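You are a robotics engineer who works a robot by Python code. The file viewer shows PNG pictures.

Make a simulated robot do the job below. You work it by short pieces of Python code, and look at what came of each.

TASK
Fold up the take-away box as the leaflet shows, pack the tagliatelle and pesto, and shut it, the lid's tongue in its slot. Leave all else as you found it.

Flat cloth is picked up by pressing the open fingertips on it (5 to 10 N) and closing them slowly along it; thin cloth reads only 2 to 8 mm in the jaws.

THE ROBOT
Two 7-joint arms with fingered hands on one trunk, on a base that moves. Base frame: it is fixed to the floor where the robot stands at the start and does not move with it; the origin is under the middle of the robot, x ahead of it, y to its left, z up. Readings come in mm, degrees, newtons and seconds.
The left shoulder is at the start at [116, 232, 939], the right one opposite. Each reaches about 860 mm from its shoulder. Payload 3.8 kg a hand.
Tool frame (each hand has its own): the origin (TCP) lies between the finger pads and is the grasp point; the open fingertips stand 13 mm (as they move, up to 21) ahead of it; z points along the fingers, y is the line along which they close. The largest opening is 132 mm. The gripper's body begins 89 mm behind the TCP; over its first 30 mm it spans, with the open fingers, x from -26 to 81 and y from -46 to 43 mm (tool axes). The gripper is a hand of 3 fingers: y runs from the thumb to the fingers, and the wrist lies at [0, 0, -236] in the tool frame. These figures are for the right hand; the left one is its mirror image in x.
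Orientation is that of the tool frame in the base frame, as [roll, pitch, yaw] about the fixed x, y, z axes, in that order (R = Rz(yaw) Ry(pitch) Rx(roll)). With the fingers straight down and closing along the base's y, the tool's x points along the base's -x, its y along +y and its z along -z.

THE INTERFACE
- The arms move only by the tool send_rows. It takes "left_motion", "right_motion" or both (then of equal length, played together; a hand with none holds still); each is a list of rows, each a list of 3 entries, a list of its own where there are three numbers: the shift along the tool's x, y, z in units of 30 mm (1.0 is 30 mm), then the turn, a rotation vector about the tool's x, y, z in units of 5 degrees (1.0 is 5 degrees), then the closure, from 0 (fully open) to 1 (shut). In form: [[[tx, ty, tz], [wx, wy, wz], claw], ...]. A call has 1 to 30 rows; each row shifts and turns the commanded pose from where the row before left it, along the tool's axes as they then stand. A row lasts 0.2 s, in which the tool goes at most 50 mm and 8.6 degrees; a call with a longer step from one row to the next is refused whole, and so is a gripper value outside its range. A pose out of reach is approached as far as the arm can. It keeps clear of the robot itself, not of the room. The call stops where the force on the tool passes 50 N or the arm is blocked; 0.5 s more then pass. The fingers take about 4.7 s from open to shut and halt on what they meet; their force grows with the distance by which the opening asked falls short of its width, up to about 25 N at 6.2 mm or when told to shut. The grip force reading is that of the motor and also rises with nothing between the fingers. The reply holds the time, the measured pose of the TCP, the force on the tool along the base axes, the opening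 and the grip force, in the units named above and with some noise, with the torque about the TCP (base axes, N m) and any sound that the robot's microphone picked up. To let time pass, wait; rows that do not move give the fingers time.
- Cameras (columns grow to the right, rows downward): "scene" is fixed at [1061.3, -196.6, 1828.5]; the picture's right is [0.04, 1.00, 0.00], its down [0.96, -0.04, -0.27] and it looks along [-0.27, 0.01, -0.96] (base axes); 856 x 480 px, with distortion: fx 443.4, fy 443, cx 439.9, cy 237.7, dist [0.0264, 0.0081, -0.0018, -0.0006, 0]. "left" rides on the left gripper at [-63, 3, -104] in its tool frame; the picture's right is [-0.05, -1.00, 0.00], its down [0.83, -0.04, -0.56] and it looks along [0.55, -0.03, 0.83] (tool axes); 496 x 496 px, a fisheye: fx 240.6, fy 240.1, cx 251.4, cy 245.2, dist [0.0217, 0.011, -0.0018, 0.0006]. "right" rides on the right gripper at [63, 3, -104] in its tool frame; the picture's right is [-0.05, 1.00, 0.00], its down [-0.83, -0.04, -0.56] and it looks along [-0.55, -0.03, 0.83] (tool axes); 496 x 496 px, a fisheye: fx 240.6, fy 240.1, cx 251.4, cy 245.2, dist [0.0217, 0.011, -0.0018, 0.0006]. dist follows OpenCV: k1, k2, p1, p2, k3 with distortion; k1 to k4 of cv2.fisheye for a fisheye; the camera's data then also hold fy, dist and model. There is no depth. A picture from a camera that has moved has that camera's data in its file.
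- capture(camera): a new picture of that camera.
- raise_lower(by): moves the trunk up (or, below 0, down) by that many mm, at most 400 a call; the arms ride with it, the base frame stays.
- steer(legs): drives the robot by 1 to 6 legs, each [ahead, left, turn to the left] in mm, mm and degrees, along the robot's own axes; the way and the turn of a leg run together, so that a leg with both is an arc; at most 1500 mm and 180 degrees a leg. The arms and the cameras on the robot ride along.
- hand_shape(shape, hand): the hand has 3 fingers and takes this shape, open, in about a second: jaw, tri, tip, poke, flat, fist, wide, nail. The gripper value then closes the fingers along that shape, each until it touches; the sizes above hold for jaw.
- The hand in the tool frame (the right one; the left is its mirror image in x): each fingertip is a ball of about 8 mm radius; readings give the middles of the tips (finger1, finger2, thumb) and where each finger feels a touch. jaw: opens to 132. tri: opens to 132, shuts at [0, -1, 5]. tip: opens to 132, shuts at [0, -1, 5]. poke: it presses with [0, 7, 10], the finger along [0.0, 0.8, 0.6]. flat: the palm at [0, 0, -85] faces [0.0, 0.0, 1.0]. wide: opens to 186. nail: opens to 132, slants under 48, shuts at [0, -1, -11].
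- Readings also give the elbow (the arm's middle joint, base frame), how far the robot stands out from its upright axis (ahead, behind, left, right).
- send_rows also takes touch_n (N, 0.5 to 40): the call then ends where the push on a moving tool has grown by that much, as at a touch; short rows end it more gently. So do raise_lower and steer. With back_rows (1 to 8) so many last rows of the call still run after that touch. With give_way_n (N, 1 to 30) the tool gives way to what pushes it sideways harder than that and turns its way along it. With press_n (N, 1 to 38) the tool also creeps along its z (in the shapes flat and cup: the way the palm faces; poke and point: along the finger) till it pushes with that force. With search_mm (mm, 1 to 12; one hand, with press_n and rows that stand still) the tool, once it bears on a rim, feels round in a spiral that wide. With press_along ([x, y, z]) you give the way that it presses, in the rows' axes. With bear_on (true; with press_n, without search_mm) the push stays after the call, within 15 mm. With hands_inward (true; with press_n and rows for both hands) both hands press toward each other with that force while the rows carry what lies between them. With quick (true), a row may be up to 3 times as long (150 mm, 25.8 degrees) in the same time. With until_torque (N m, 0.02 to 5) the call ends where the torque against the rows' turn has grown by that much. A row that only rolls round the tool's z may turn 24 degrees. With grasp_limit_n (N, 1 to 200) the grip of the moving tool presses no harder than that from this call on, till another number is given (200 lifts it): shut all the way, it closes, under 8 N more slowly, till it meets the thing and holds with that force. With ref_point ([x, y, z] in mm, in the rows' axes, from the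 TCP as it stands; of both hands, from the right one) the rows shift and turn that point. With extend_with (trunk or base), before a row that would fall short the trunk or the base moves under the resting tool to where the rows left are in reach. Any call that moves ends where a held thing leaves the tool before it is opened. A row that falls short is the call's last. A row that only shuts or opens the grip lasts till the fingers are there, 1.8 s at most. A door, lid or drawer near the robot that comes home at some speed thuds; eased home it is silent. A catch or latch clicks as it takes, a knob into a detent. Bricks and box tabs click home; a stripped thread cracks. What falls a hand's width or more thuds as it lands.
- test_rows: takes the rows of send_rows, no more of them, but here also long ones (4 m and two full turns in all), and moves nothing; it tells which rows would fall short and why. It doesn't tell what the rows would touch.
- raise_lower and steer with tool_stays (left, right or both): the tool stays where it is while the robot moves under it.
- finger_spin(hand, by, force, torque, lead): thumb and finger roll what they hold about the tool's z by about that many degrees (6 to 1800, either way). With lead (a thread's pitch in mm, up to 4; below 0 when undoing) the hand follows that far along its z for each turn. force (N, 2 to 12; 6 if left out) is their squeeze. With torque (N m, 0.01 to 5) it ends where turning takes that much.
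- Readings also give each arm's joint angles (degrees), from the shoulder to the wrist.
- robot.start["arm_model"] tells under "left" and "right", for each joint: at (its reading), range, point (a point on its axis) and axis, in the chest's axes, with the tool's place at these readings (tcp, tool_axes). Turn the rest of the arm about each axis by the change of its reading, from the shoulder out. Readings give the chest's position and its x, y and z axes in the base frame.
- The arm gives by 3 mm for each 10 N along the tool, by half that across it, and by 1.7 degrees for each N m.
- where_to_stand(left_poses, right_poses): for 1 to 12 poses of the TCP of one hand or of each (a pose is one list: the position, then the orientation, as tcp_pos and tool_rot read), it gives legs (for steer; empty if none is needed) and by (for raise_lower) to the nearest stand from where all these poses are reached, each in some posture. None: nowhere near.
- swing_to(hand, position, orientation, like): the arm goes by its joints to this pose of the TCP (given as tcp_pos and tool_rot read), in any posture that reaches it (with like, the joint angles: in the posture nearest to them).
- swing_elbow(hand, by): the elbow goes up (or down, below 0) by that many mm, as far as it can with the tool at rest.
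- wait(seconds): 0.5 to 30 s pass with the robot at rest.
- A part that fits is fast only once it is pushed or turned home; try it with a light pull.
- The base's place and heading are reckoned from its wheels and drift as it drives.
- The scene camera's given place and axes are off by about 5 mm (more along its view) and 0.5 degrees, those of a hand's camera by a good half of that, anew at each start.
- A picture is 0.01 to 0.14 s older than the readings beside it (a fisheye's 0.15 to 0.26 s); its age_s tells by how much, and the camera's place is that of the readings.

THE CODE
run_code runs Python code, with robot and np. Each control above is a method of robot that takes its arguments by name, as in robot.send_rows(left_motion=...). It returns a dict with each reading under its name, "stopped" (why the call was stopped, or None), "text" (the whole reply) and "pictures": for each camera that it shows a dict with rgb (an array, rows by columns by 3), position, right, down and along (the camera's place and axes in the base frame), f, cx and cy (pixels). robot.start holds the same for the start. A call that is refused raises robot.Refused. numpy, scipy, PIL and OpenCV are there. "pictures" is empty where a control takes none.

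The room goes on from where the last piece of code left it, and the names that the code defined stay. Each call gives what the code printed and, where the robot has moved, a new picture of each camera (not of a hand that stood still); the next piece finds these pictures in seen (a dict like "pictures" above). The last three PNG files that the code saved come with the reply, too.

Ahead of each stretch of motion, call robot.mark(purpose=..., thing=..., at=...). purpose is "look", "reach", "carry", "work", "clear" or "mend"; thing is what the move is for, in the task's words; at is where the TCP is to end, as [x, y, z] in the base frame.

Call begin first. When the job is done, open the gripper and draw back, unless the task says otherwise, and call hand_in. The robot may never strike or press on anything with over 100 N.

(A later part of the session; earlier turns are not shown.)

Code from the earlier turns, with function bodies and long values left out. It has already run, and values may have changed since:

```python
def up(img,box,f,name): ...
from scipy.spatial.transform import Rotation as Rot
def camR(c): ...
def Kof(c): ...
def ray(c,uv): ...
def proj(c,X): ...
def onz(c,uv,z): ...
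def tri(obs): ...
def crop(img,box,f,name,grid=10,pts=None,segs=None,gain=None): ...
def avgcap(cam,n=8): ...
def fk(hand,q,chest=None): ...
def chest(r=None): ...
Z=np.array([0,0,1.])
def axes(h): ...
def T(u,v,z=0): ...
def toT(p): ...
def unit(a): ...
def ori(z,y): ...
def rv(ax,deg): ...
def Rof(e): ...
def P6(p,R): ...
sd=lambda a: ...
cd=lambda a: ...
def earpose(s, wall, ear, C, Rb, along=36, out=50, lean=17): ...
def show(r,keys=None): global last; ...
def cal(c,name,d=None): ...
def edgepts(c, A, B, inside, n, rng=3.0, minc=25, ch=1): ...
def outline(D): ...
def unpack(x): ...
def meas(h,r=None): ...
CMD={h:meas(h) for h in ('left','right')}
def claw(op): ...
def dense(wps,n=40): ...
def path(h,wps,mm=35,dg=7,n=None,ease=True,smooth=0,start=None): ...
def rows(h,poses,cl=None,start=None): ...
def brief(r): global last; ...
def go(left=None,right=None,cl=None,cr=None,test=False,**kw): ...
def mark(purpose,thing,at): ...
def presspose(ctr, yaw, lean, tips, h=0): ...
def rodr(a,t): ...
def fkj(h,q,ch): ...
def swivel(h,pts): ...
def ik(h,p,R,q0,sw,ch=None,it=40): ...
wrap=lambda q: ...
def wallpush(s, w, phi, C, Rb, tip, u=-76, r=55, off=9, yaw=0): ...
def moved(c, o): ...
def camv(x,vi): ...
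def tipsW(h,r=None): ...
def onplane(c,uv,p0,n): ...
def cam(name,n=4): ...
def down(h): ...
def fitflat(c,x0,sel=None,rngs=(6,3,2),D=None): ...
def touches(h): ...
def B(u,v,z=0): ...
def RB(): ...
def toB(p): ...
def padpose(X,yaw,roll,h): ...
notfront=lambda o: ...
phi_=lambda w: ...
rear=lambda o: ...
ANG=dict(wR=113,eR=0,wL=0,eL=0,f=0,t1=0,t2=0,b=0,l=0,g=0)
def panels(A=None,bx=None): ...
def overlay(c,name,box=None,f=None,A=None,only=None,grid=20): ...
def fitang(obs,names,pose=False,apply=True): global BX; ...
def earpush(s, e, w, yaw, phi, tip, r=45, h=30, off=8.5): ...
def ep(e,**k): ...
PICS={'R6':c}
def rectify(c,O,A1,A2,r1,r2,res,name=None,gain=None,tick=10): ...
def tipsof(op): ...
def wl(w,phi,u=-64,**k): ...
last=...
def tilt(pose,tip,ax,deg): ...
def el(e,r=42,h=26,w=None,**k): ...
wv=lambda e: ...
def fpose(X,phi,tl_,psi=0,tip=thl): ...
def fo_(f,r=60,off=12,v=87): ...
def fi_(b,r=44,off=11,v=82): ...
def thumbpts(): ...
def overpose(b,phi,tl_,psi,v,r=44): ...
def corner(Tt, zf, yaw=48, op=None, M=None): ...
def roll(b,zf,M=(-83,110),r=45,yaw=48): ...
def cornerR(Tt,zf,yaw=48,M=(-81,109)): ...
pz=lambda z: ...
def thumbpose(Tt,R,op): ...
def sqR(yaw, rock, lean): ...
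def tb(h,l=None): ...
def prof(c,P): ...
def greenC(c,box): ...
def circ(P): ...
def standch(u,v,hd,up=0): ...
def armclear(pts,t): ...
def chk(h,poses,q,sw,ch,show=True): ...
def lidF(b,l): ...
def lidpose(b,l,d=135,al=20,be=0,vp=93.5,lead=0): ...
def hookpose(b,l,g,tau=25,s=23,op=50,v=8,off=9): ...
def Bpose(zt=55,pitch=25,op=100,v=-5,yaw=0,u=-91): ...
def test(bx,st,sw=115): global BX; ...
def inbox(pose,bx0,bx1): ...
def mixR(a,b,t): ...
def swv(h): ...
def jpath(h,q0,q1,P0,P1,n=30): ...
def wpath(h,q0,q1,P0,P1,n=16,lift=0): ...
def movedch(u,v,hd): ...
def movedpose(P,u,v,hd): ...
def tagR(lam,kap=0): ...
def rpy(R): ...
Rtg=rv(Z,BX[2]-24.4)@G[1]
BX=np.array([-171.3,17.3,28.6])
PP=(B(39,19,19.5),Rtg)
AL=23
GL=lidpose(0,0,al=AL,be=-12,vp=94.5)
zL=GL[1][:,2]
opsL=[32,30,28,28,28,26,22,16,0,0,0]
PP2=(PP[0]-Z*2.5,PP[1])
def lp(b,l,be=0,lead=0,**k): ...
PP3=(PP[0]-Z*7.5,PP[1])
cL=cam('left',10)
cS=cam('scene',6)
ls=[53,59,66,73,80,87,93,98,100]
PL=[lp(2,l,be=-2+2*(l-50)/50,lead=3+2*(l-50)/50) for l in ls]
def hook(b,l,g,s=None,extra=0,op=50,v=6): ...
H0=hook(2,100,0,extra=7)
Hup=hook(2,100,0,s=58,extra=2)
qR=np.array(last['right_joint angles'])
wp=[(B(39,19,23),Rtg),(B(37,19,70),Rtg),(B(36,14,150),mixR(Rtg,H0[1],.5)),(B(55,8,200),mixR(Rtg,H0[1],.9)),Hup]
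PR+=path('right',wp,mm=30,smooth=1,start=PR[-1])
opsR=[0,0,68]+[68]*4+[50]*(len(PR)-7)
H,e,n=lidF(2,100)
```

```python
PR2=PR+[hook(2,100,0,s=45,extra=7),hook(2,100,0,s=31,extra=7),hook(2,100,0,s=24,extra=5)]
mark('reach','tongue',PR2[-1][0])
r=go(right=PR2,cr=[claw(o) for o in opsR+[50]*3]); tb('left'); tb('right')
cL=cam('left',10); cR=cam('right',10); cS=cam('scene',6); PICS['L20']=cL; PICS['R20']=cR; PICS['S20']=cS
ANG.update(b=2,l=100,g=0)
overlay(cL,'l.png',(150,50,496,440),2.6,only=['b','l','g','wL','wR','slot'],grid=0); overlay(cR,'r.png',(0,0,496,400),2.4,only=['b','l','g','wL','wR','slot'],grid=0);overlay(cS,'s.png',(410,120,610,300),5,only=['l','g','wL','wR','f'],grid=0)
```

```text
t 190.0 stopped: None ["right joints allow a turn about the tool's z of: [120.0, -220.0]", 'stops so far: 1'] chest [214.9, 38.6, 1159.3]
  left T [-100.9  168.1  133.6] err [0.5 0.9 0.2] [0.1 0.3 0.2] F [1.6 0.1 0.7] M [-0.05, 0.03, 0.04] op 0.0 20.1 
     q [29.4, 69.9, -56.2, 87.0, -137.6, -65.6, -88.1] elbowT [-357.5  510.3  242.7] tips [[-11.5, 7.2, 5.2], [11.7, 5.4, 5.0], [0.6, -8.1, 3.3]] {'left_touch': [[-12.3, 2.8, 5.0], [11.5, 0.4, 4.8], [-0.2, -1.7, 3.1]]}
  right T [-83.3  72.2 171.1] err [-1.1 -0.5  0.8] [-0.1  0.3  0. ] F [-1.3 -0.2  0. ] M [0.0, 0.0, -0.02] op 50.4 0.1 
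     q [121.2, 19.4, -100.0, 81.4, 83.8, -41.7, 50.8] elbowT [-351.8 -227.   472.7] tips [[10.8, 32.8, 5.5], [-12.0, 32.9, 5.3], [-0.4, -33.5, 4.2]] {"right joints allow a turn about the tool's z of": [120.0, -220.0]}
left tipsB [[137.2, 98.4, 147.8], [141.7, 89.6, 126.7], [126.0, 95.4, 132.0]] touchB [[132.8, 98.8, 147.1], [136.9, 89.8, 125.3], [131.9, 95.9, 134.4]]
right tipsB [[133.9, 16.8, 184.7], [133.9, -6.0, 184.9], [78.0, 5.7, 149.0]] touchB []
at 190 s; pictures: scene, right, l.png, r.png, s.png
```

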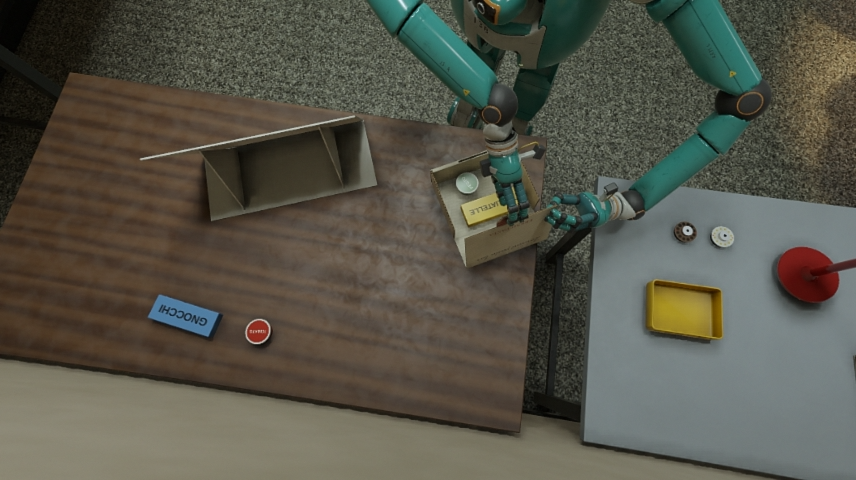

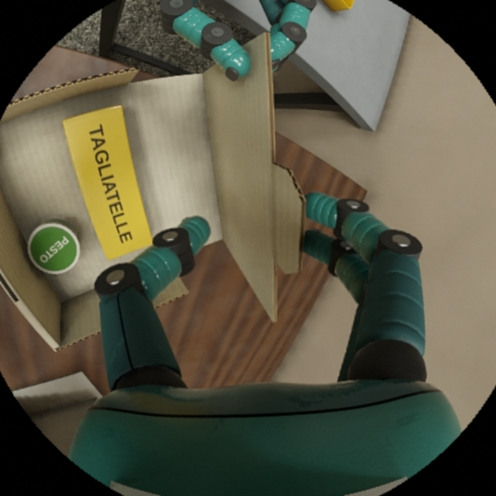

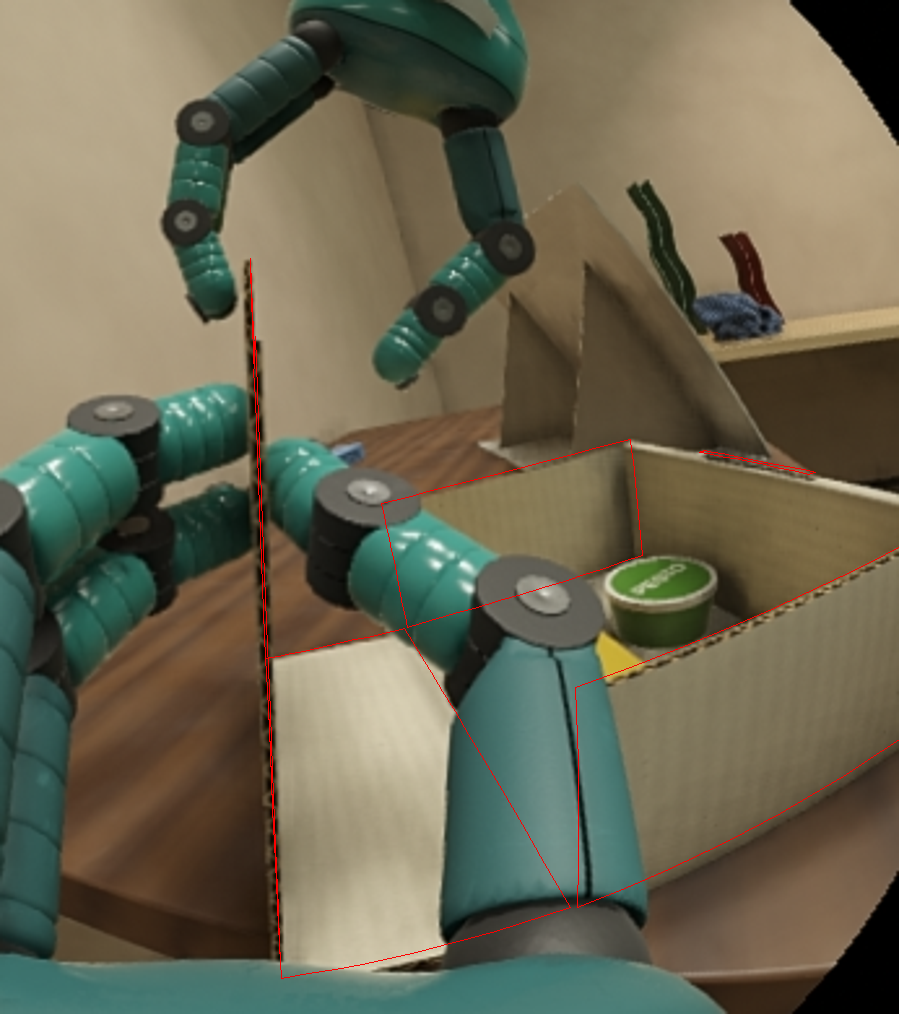

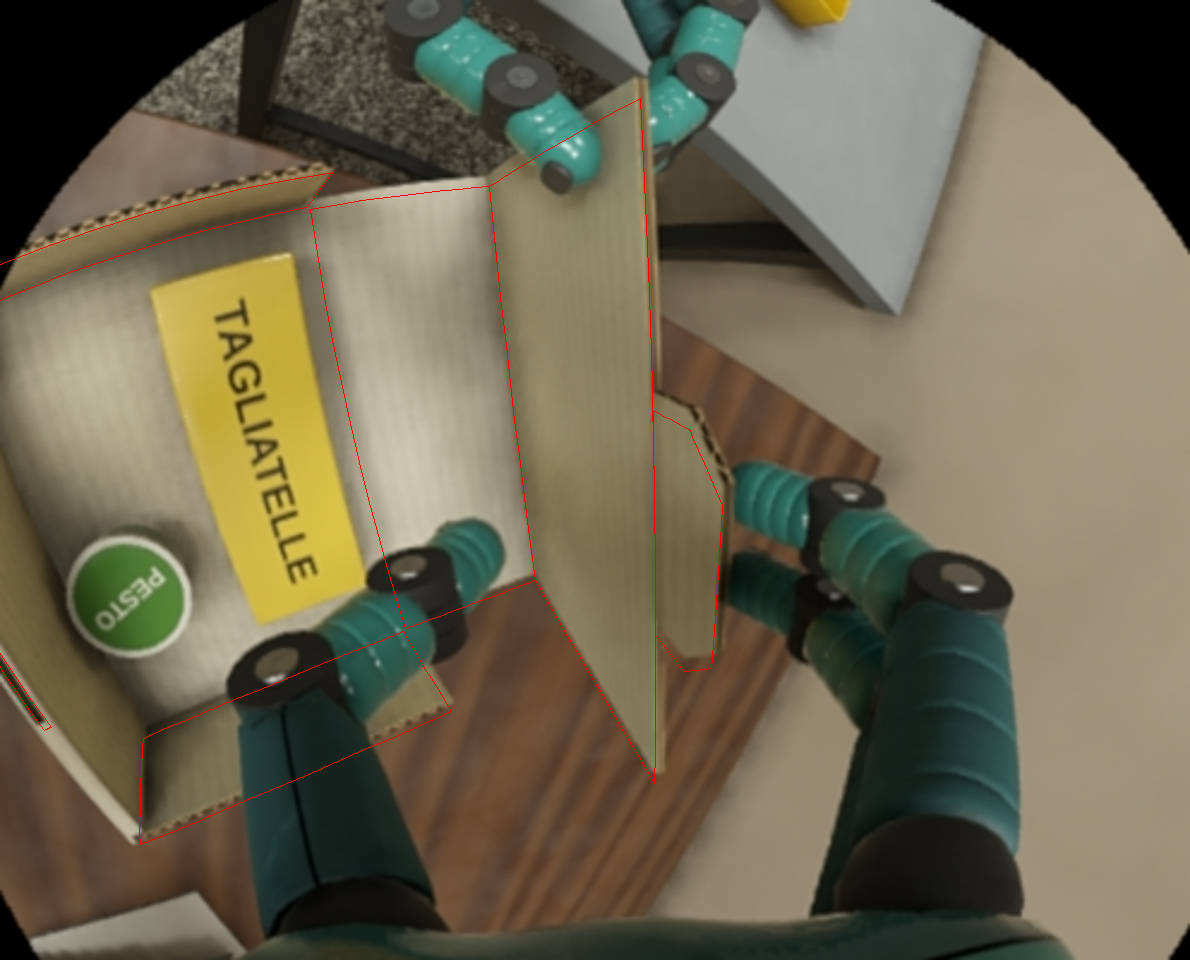

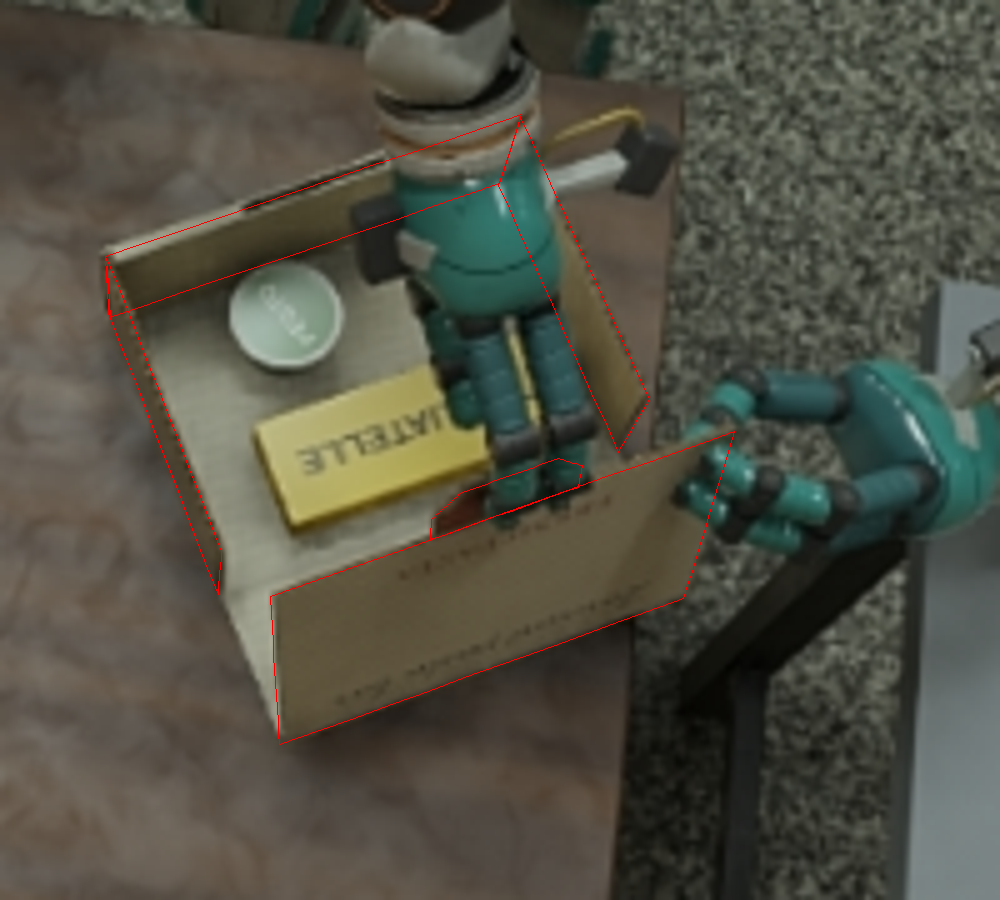

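```python
gs=[0,12,26,42,58,74,88,96]
PR=[hook(2,100,g) for g in gs]
mark('work','tongue',hook(2,100,140)[0])
r=go(right=PR); tb('left'); tb('right')
cL=cam('left',10); cR=cam('right',10); cS=cam('scene',6)
ANG.update(g=96)
overlay(cL,'l.png',(150,50,496,440),2.6,only=['b','l','g','wL','wR','slot'],grid=0);overlay(cS,'s.png',(410,120,610,300),5,only=['l','g','wL','wR','f'],grid=0)
```

```text
t 192.1 stopped: None ["right joints allow a turn about the tool's z of: [170.0, -360.0]", 'stops so far: 1'] chest [214.7, 38.1, 1157.7]
  left T [-101.7  167.5  133.3] err [-0.3  0.3 -0.1] [0. 0. 0.] F [-0.4 -1.1 -4.3] M [-0.02, -0.03, -0.02] op 0.0 20.4 
     q [29.5, 70.0, -56.1, 87.2, -137.7, -65.6, -88.2] elbowT [-357.5  510.3  242.7] tips [[-12.0, 6.1, 4.6], [11.7, 5.4, 5.0], [0.5, -10.1, 4.2]] {'left_touch': [[-11.7, 1.0, 5.2], [11.3, -0.1, 5.0], [-0.6, -3.1, 4.4]]}
  right T [-107.5   59.2  138.8] err [-0.   0.2  2.6] [ 0.3 -0.3  0.2] F [-0.   0.1  5. ] M [0.02, -0.12, -0.01] op 51.0 0.1 
     q [108.7, 26.9, -100.0, 102.4, 26.5, -43.6, 91.9] elbowT [-356.8 -288.9  411.4] tips [[10.8, 32.8, 5.5], [-11.0, 34.2, 4.7], [-0.4, -33.5, 4.2]] {'right_touch': [[9.4, 31.9, 12.5], [-13.8, 32.0, 13.1], None], "right joints allow a turn about the tool's z of": [170.0, -360.0]}
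left tipsB [[135.0, 99.0, 147.4], [140.7, 89.4, 126.4], [123.0, 94.5, 131.5]] touchB [[130.2, 98.4, 145.8], [135.3, 89.6, 125.2], [129.3, 94.8, 134.6]]
right tipsB [[99.9, 17.1, 162.0], [100.1, -4.7, 163.5], [59.5, 5.8, 109.3]] touchB [[105.0, 15.7, 157.1], [105.6, -7.5, 156.8], None]
at 193 s; pictures: scene, right, l.png, s.png
```

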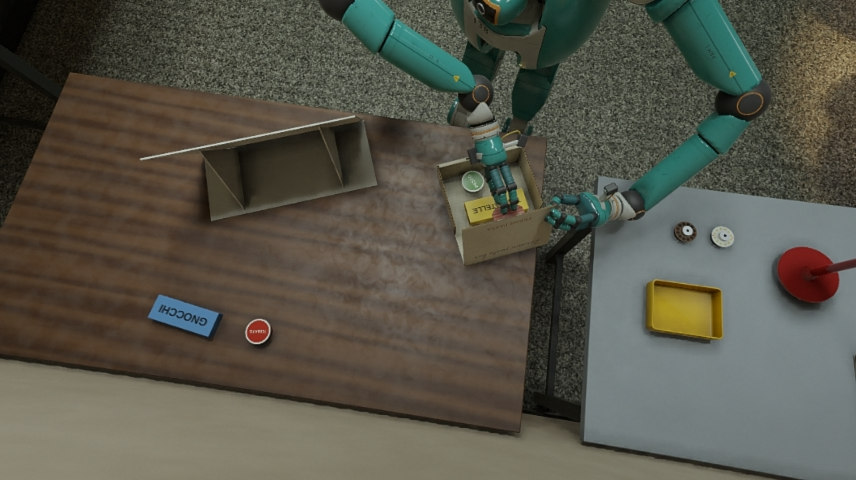

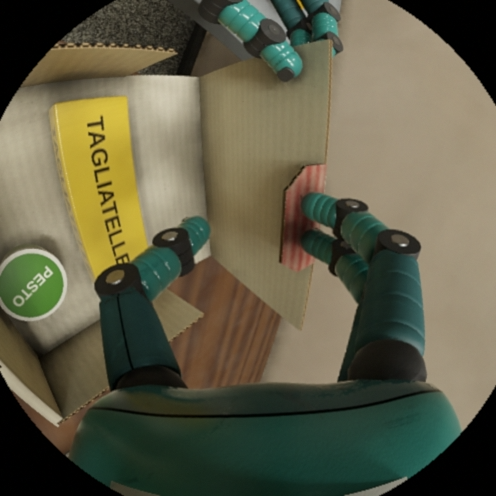

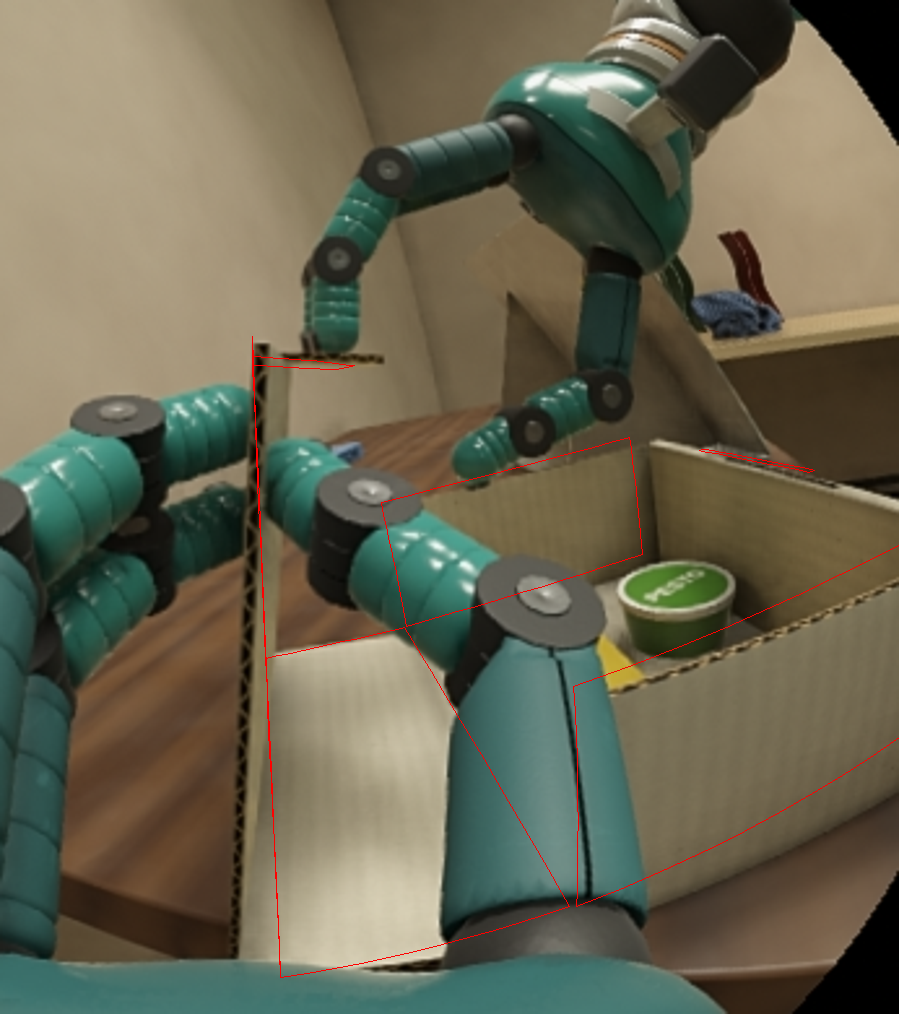

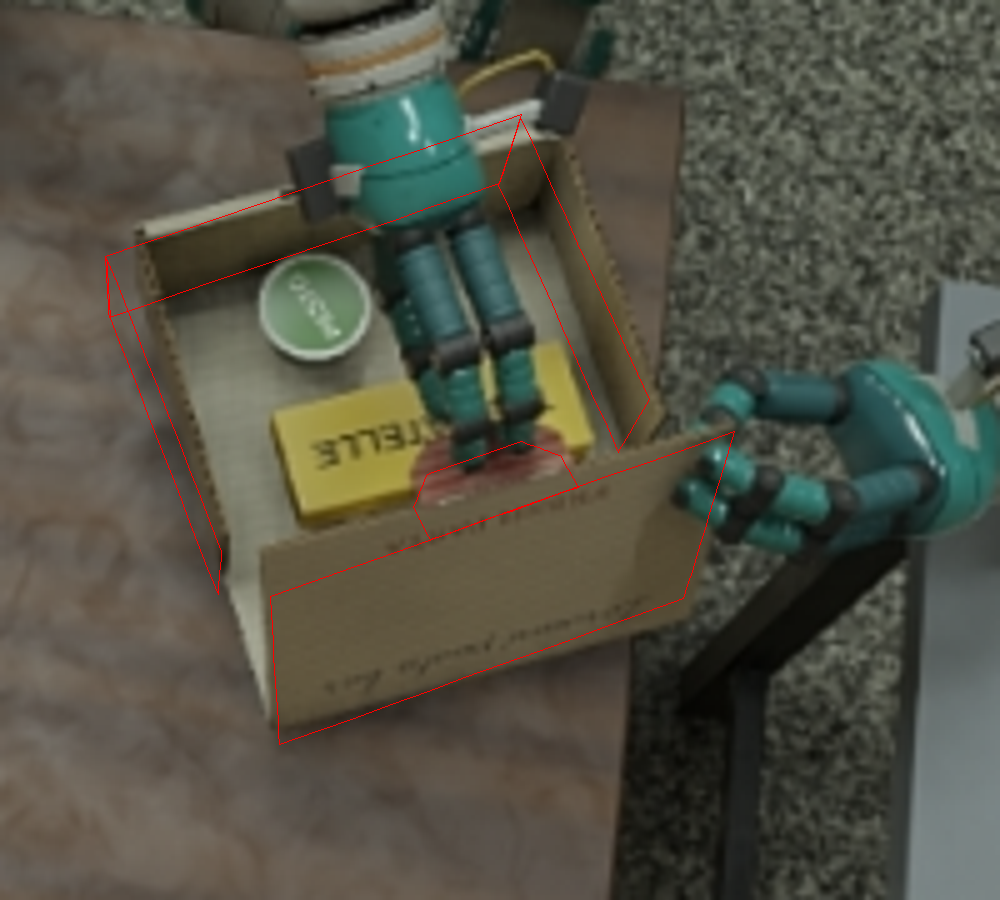

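```python
BXL=BX.copy()   # frame in which the left hand moves
def px(c,o,f): return np.array(c,float)/f+np.array(o)-.5
obs=[(cS,'l',1,px((262,549),(410,120),5)),(cS,'l',0,px((277,727),(410,120),5)),(cS,'l',3,px((693,615),(410,120),5)),(cS,'f',1,px((138,226),(410,120),5)),
     (cL,'f',1,px((652,441),(150,50),2.6)),(cL,'l',0,px((272,655),(150,50),2.6)),(cL,'l',2,px((262,344),(150,50),2.6)),(cL,'g',3,px((383,359),(150,50),2.6))]
fitang(obs,['b','l','g'],pose=True)
Pn=panels(); BXA=BX.copy(); BX=BXL.copy()
K_=toB(Pn['g'][0]*.41+Pn['g'][5]*.59); print('K',K_,'tip',toB((Pn['g'][2]+Pn['g'][3])/2))
```

```text
{'b': 3.0, 'l': 103.7, 'g': 87.7} [-174.4   30.2   24.1] res [ 0.4  1.4 -0.   1.3  0.2  0.7  0.4  1.8  1.  -1.7  0.9 -0.3  0.1 -0.2  0.3  0. ]
K [117.7  10.  157. ] tip [ 86.6   6.3 149.1]
at 193 s; pictures: none, as the robot has not moved
```

```python
def dirv(a): return np.array([cd(a),0,sd(a)])
def tongpose(K,a,s,off,lean,v=9,op=50):
    P=np.array([K[0],v,K[2]])+s*dirv(a)+off*dirv(a-90); R=RB()@ori([sd(lean),0,-cd(lean)],Z)
    return B(*P)-R@np.array([0,op/2+8,5]),R
PL=[];PR=[]
for k in [.05,.17,.33,.5,.67,.83,.95,1]:
    l=100-30*k; lead=5-3*k; PL.append(lp(2,l,lead=lead)); H,e,n=lidF(2,l); f=2+l+lead
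    K=H+135*e+23.5*dirv(f)+(7-2*k)*dirv(f+90)
    PR.append(tongpose(K,194+13*k,16+7*min(1,2.5*k),7+k,53.2+7*k,v=6+3*k))
print(toB(CMD['right'][0]),[toB(p).round(0).tolist() for p,R in PR])
mark('work','tongue',PR[-1][0])
r=go(left=PL+[PL[-1]]*2,right=PR+[PR[-1]]*2); tb('left'); tb('right')
cL=cam('left',10); cR=cam('right',10); cS=cam('scene',6)
ANG.update(b=2,l=72,g=133)
overlay(cL,'l.png',(150,50,496,440),2.6,only=['b','l','g','wL','wR','slot'],grid=0);overlay(cS,'s.png',(410,120,610,320),5,only=['l','g','wL','wR','f'],grid=0)
```

```text
[ 75.9   6.  136.2] [[81.0, 6.0, 135.0], [89.0, 7.0, 136.0], [100.0, 7.0, 136.0], [114.0, 8.0, 135.0], [129.0, 8.0, 133.0], [144.0, 8.0, 130.0], [154.0, 9.0, 127.0], [158.0, 9.0, 126.0]]
t 194.9 stopped: None ["left joints allow a turn about the tool's z of: [130.0, -240.0]", "right joints allow a turn about the tool's z of: [170.0, -350.0]", 'stops so far: 1'] chest [214.9, 38.7, 1157.5]
  left T [-41.1 201.8 129.6] err [-0.1  1.7  0.3] [ 0.1 -0.1  0.3] F [ 1.7  1.2 -1.9] M [0.01, 0.02, 0.05] op 0.0 20.4 
     q [31.4, 68.9, -57.2, 82.4, -124.9, -64.0, -60.8] elbowT [-353.4  501.2  244.1] tips [[-12.0, 6.1, 4.6], [11.7, 5.5, 4.9], [0.0, -8.2, 3.6]] {'left_mean force': [1.32, 0.33, -1.39], 'left_touch': [[-12.2, 1.1, 3.9], [12.0, 0.0, 5.4], [0.5, -1.7, 4.3]], "left joints allow a turn about the tool's z of": [130.0, -240.0]}
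  right T [-36.8 100.4 125.4] err [-0.3 -0.7 -0.3] [-0.3  0.2  0.2] F [-1.5  0.1  0.4] M [-0.01, -0.06, -0.02] op 49.5 0.0 
     q [103.5, 15.9, -98.1, 81.1, 19.9, -35.7, 91.0] elbowT [-346.2 -239.7  367.4] tips [[12.2, 31.4, 5.5], [-11.9, 31.5, 6.1], [-0.4, -33.5, 4.2]] {'right_mean force': [-0.85, 0.29, 1.38], 'right_touch': [None, [-15.6, 31.9, 15.6], None], "right joints allow a turn about the tool's z of": [170.0, -350.0]}
left tipsB [[212.0, 100.1, 140.3], [205.5, 90.6, 119.6], [195.1, 96.3, 133.2]] touchB [[207.1, 100.8, 141.6], [200.2, 90.0, 121.0], [201.3, 95.5, 131.2]]
right tipsB [[178.3, 20.9, 149.8], [179.0, -3.2, 149.6], [144.7, 8.0, 94.3]] touchB [None, [187.4, -6.9, 145.2], None]
at 195 s; pictures: scene, right, left, l.png, s.png
```

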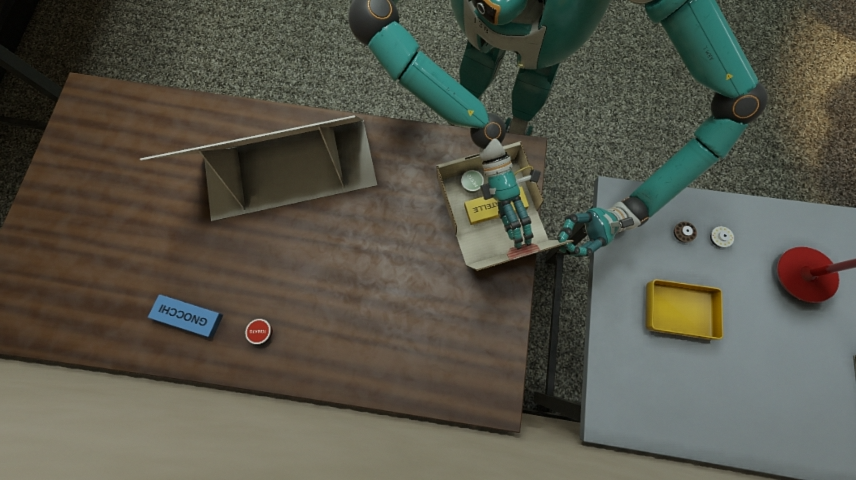

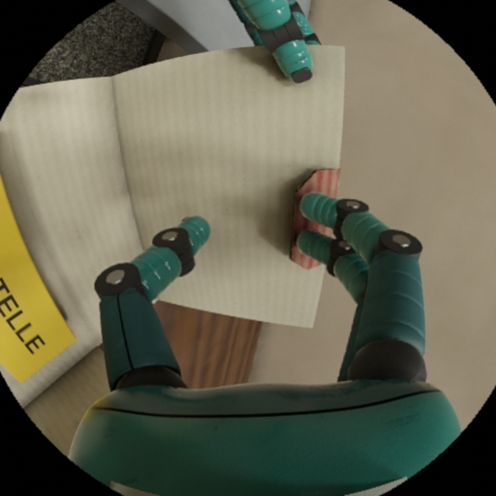

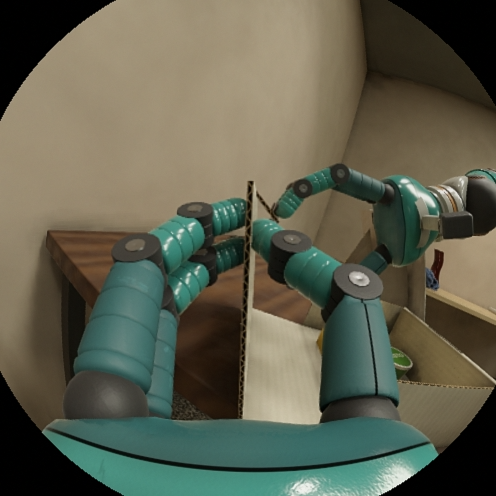

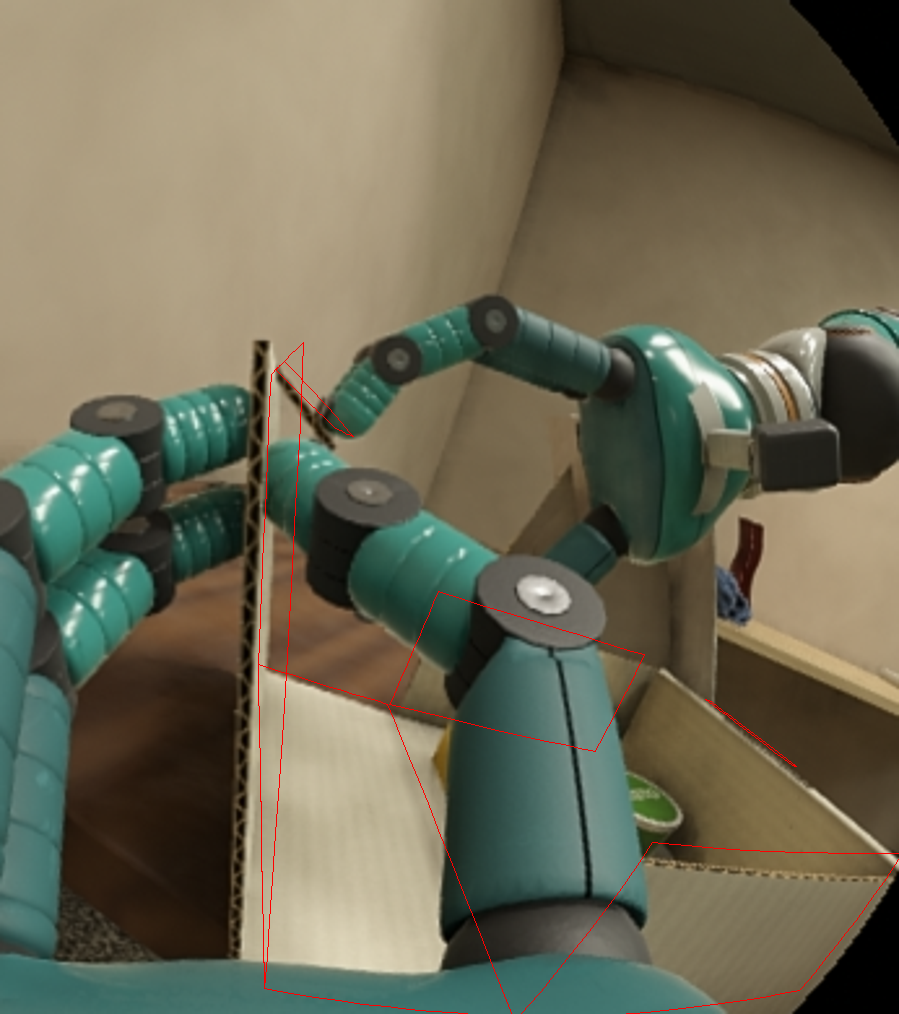

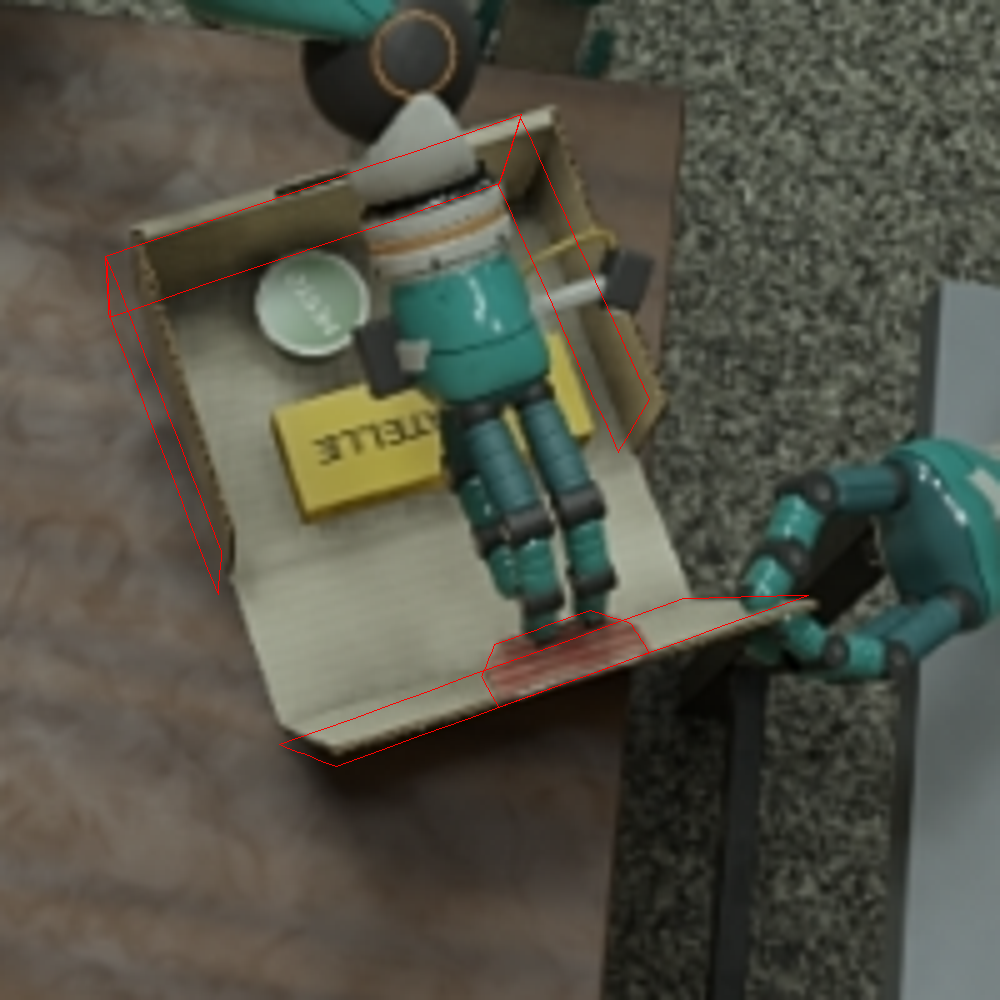

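```python
S=lambda *c:px(c,(410,120),5); L=lambda *c:px(c,(150,50),2.6)
obs=[(cS,'l',1,S(331,752)),(cS,'l',0,S(282,728)),(cS,'l',2,S(815,606)),(cS,'f',1,S(133,225)),(cS,'f',2,S(553,108)),
     (cL,'f',1,L(661,670)),(cL,'l',0,L(272,669)),(cL,'l',2,L(262,341)),(cL,'g',3,L(333,447)),(cL,'f',2,L(905,868))]
fitang(obs,['b','l','g'],pose=True)
def relpinch():
    H,e,n=lidF(ANG['b'],ANG['l']); p,R=meas('left'); P=toB(p+R@[0,-.7,4.5]); Rb=RB().T@R; z=Rb[:,2]; x=Rb[:,0]
    print('pinch d,v,n',np.round([(P-H)@e,P[1],(P-H)@n],1),'al',round(np.degrees(np.arctan2(z@e,-z[1])),1),'be',round(np.degrees(np.arcsin(z@n)),1),'lead',round(np.degrees(np.arcsin(-x@n)),1))
relpinch(); print('corner',toT(B(80,109)))
def stoppose(pitch=50,op=125,vt=88,zt=52,u=-91.5,roll=0):
    R=RB()@rv([1,0,0],-roll)@ori([cd(pitch),0,-sd(pitch)],[0,-1,0]); return thumbpose((u,vt,zt),R,op)
qR=np.array(last['right_joint angles']); print(swv('right'))
for pt in (30,45,60):
    for sw in (105,120): chk('right',[stoppose(pt),stoppose(pt,roll=25),stoppose(pt,roll=45)],qR,sw,chest())
```

```text
{'b': 1.3, 'l': 71.7, 'g': 141.5} [-175.8   23.8   25.7] res [-0.8  1.7 -1.5  1.  -1.3  1.4 -1.7  2.4 -1.   1.5  0.4 -3.1 -1.3 -0.2  0.5 -0.3  0.1  0.2  6.2  0.1]
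pinch d,v,n [135.2  97.8   0.8] al 24.0 be -2.4 lead 2.2
corner [-151.   156.7    0. ]
108.59661533914006
   right [-268.   -3.   54.] q [  90   33 -113  130  -12  -73  199] e 0.0 d 317 elb [-387. -347.  314.] wr [-453.  -92.  172.] clr 141
   right [-272.    4.   84.] q [  97   20 -113  131   -2  -96  182] e 0.001 d 311 elb [-356. -276.  328.] wr [-478.  -40.  192.] clr 116
   right [-278.   17.  104.] q [ 100    9 -114  128    4 -111  170] e 0.001 d 327 elb [-346. -212.  327.] wr [-499.    4.  188.] clr 116
   right [-268.   -3.   54.] q [ 102   26 -123  129  -11  -76  214] e 0.0 d 319 elb [-359. -303.  362.] wr [-453.  -91.  172.] clr 140
   right [-272.    4.   84.] q [ 108   14 -121  131    4  -95  197] e 0.002 d 313 elb [-342. -229.  379.] wr [-478.  -40.  192.] clr 138
   right [-278.   17.  104.] q [ 111    3 -120  127   15 -109  185] e 0.001 d 328 elb [-341. -164.  379.] wr [-499.    4.  188.] clr 161
   right [-268.   -2.   55.] q [  96   33 -106  129   15  -66  190] e 0.0 d 319 elb [-377. -342.  351.] wr [-418.  -75.  222.] clr 146
   right [-271.    5.   85.] q [ 103   18 -105  129   24  -94  180] e 0.0 d 323 elb [-346. -254.  362.] wr [-452.   -4.  236.] clr 127
   right [-278.   18.  105.] q [ 105    5 -105  123   28 -112  173] e 0.001 d 350 elb [-342. -179.  354.] wr [-480.   52.  223.] clr 140
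   right [-268.   -2.   55.] q [ 108   29 -116  129   13  -63  205] e 0.0 d 320 elb [-358. -302.  407.] wr [-418.  -75.  222.] clr 155
   right [-271.    5.   85.] q [ 114   14 -113  128   29  -87  193] e 0.0 d 324 elb [-341. -213.  419.] wr [-452.   -4.  236.] clr 170
   right [-278.   18.  105.] q [ 117    1 -111  122   38 -104  185] e 0.002 d 351 elb [-345. -139.  410.] wr [-480.   52.  223.] clr 195
   right [-267.   -2.   55.] q [101  32 -99 123  43 -62 175] e 0.001 d 347 elb [-368. -328.  378.] wr [-374.  -53.  260.] clr 143
   right [-271.    5.   85.] q [107  16 -98 121  46 -91 175] e 0.0 d 357 elb [-342. -235.  385.] wr [-415.   32.  271.] clr 142
   right [-277.   19.  105.] q [ 109    2  -99  113   48 -110  171] e 0.002 d 390 elb [-343. -155.  372.] wr [-447.   98.  250.] clr 162
   right [-267.   -2.   55.] q [ 113   29 -110  123   42  -53  188] e 0.0 d 348 elb [-359. -294.  437.] wr [-374.  -53.  260.] clr 163
   right [-271.    5.   85.] q [ 119   14 -106  121   52  -81  184] e 0.0 d 358 elb [-344. -201.  445.] wr [-415.   32.  271.] clr 194
   right [-277.   19.  105.] q [ 120   -1 -105  113   57 -100  179] e 0.002 d 391 elb [-350. -122.  427.] wr [-447.   98.  250.] clr 218
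at 195 s; pictures: none, as the robot has not moved
```

```python
def lp(b,l,be=0,lead=0,**k): return lidpose(b,l,d=135.1,al=24,be=be,vp=96.3,lead=lead,**k)
P_=lp(1.3,72,be=-2.4,lead=2); print((P_[0]-CMD['left'][0])@RB(),np.degrees(Rot.from_matrix(P_[1].T@CMD['left'][1]).magnitude()))
def frontpose(F2,Th,pitch=50,op=125):
    # finger2's middle at F2, thumb's middle toward Th (box frame)
    tp=tipsof(op); a=unit(tp[1]-tp[2]); b=unit(np.array(F2,float)-Th)
    R0=ori([cd(pitch),0,-sd(pitch)],[0,1,0]); c=R0@a; ax=np.cross(c,b)
    R=RB()@rv(ax,np.degrees(np.arcsin(np.linalg.norm(ax))))@R0
    return B(*F2)-R@tp[1],R
FP=frontpose((-103,94,56),(-103,-48,50)); FPup=frontpose((-112,94,125),(-112,-48,119))
p0,R0=CMD['right']
wp=[(p0+RB()@[-22,0,22],R0),(B(60,12,165),mixR(R0,FP[1],.35)),(B(-70,20,155),mixR(R0,FP[1],.9)),FPup,FP]
PR=path('right',wp,mm=32,dg=7.5,smooth=1); N=len(PR); print(N)
opsR=np.clip(np.linspace(30,150,N),50,125)
s=np.clip((np.arange(1,N+1)-5)/(N-5),0,1); s=s*s*(3-2*s)
PL=[lp(1.3-k*.8,72+57.5*k,be=-2.4+15*k,lead=2+2*k) if k>0 else CMD['left'] for k in s]
for (p,R),o,k in zip(PR,opsR,s):
    H,e,n=lidF(1,72+57.5*k); print(toB(tipsof(o)@R.T+p).round(0).tolist(),'cam',toB(p+R@[75,0,-95]).round(0),'K',(H+159*e).round(0))
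chk('right',[FP,frontpose((-90,94,56),(-58,-40,122)),frontpose((-90,94,56),(-58,-40,92))],qR,105,chest())
go(left=PL,right=PR,cr=[claw(o) for o in opsR],test=True)
```

```text
[ 0.9  0.  -0. ] 0.7289356370846454
18
[[168.0, 22.0, 162.0], [169.0, -2.0, 162.0], [134.0, 9.0, 104.0]] cam [ 61.  80. 183.] K [206.   0. 153.]
[[151.0, 24.0, 172.0], [153.0, 0.0, 173.0], [117.0, 7.0, 115.0]] cam [ 43.  79. 192.] K [206.   0. 153.]
[[132.0, 29.0, 177.0], [136.0, 5.0, 180.0], [99.0, 4.0, 122.0]] cam [ 21.  77. 193.] K [206.   0. 153.]
[[114.0, 33.0, 179.0], [120.0, 10.0, 184.0], [82.0, 0.0, 126.0]] cam [ -1.  73. 192.] K [206.   0. 153.]
[[97.0, 38.0, 183.0], [105.0, 17.0, 190.0], [64.0, -5.0, 129.0]] cam [-23.  69. 192.] K [206.   0. 153.]
[[79.0, 44.0, 185.0], [89.0, 24.0, 194.0], [46.0, -10.0, 131.0]] cam [-44.  64. 191.] K [204.   0. 154.]
[[60.0, 51.0, 184.0], [72.0, 33.0, 195.0], [28.0, -15.0, 132.0]] cam [-65.  59. 188.] K [197.   0. 156.]
[[41.0, 58.0, 181.0], [53.0, 41.0, 193.0], [10.0, -21.0, 131.0]] cam [-87.  54. 184.] K [185.   0. 158.]
[[20.0, 64.0, 176.0], [34.0, 50.0, 190.0], [-7.0, -27.0, 132.0]] cam [-108.   48.  181.] K [171.   0. 160.]
[[-1.0, 70.0, 171.0], [14.0, 59.0, 186.0], [-23.0, -32.0, 134.0]] cam [-128.   42.  179.] K [155.   0. 160.]
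[[-23.0, 76.0, 166.0], [-7.0, 68.0, 181.0], [-38.0, -37.0, 136.0]] cam [-148.   35.  177.] K [137.   0. 159.]
[[-46.0, 82.0, 159.0], [-29.0, 76.0, 175.0], [-53.0, -42.0, 139.0]] cam [-167.   29.  176.] K [119.   0. 155.]
[[-70.0, 86.0, 149.0], [-53.0, 83.0, 165.0], [-68.0, -46.0, 140.0]] cam [-187.   23.  173.] K [102.   0. 149.]
[[-97.0, 91.0, 133.0], [-79.0, 90.0, 149.0], [-88.0, -49.0, 133.0]] cam [-210.   19.  163.] K [ 87.   0. 142.]
[[-120.0, 92.0, 110.0], [-102.0, 93.0, 125.0], [-103.0, -49.0, 118.0]] cam [-228.   15.  145.] K [ 74.   0. 135.]
[[-126.0, 93.0, 83.0], [-108.0, 94.0, 98.0], [-108.0, -49.0, 92.0]] cam [-233.   15.  119.] K [ 65.   0. 129.]
[[-123.0, 93.0, 57.0], [-105.0, 94.0, 73.0], [-105.0, -49.0, 67.0]] cam [-231.   15.   94.] K [ 59.   0. 124.]
[[-121.0, 93.0, 41.0], [-103.0, 94.0, 56.0], [-103.0, -49.0, 50.0]] cam [-229.   15.   77.] K [ 57.   0. 122.]
   right [-285.   -4.   53.] q [  97   35 -104  131   21  -63    4] e 0.001 d 312 elb [-379. -347.  358.] wr [-419.  -78.  233.] clr 150
   right [-263.   15.   87.] q [ 104   23 -101  127   31  -82  -20] e 0.0 d 330 elb [-350. -276.  378.] wr [-423.  -11.  259.] clr 140
   right [-260.   11.   74.] q [ 101   30 -101  127   29  -68  -18] e 0.0 d 330 elb [-364. -317.  374.] wr [-402.  -46.  254.] clr 147
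18 every row is in reach
left fingertips at the last pose, as now bent (base frame): [[704.0, 45.0, 899.0], [721.0, 40.0, 883.0], [704.0, 44.0, 881.0]]
right fingertips at the last pose, as now bent (base frame): [[533.0, -46.0, 823.0], [550.0, -40.0, 839.0], [562.0, -106.0, 832.0]]
at 195 s; pictures: scene
```

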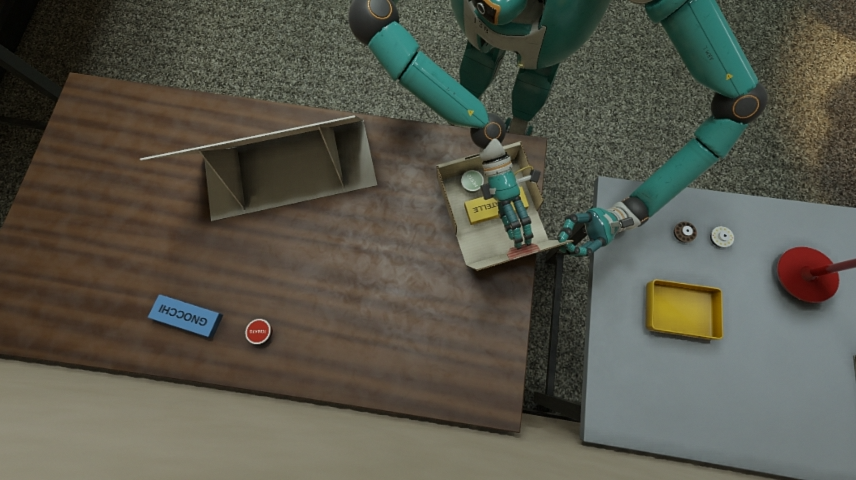

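```python
mark('work','lid',PL[-1][0])
r=go(left=PL+[PL[-1]]*2,right=PR+[PR[-1]]*2,cr=[claw(o) for o in list(opsR)+[125]*2]); tb('left'); tb('right')
cL=cam('left',10); cR=cam('right',10); cS=cam('scene',6)
ANG.update(b=.5,l=129.5,g=70)
overlay(cL,'l.png',(150,50,496,440),2.6,only=['b','l','g','wL','wR','slot'],grid=0);overlay(cS,'s.png',(410,100,610,300),5,only=['l','g','wL','wR','f'],grid=0); overlay(cR,'r.png',(60,120,440,360),3.4,only=['l','g','f','slot'],grid=0)
```

```text
t 199.0 stopped: None ["left joints allow a turn about the tool's z of: [70.0, -300.0]", "right joints allow a turn about the tool's z of: [270.0, -260.0]", 'stops so far: 1'] chest [214.7, 38.6, 1157.7]
  left T [-150.5  148.6  104.6] err [0.7 1.8 0.5] [-0.   0.1 -0.1] F [-0.8 -0.3  1.2] M [-0.04, 0.03, 0.06] op 0.0 19.7 
     q [42.6, 74.8, -71.2, 84.7, -155.4, -68.1, -102.8] elbowT [-327.8  497.1  287.3] tips [[-12.1, 6.2, 3.3], [12.2, 5.2, 4.7], [0.9, -8.2, 3.4]] {'left_mean force': [-0.49, -0.18, 0.44], 'left_touch': [[-12.5, 0.9, 5.8], [11.6, -0.2, 5.9], [-0.1, -3.0, 2.8]], "left joints allow a turn about the tool's z of": [70.0, -300.0]}
  right T [-284.2   -1.8   52. ] err [ 1.1  1.8 -0.6] [ 0.   0.1 -0.1] F [ 0.8 -0.3 -0.2] M [0.01, 0.02, -0.01] op 125.3 0.0 
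     q [129.3, 15.4, -132.9, 129.4, 8.7, -51.5, 51.5] elbowT [-356.3 -203.9  495.3] tips [[13.1, 70.4, 5.4], [-12.3, 70.9, 6.1], [0.7, -72.0, 4.1]] {'right_mean force': [0.2, 0.17, -0.72], "right joints allow a turn about the tool's z of": [270.0, -260.0]}
left tipsB [[71.8, 102.2, 117.6], [86.0, 91.3, 101.0], [70.8, 99.8, 98.4]] touchB [[67.1, 101.2, 114.3], [81.6, 91.6, 97.6], [73.7, 99.7, 102.8]]
right tipsB [[-120.0, 93.6, 39.1], [-100.2, 95.6, 54.9], [-101.8, -47.8, 48.8]] touchB []
at 199 s; pictures: scene, right, left, l.png, s.png, r.png
```

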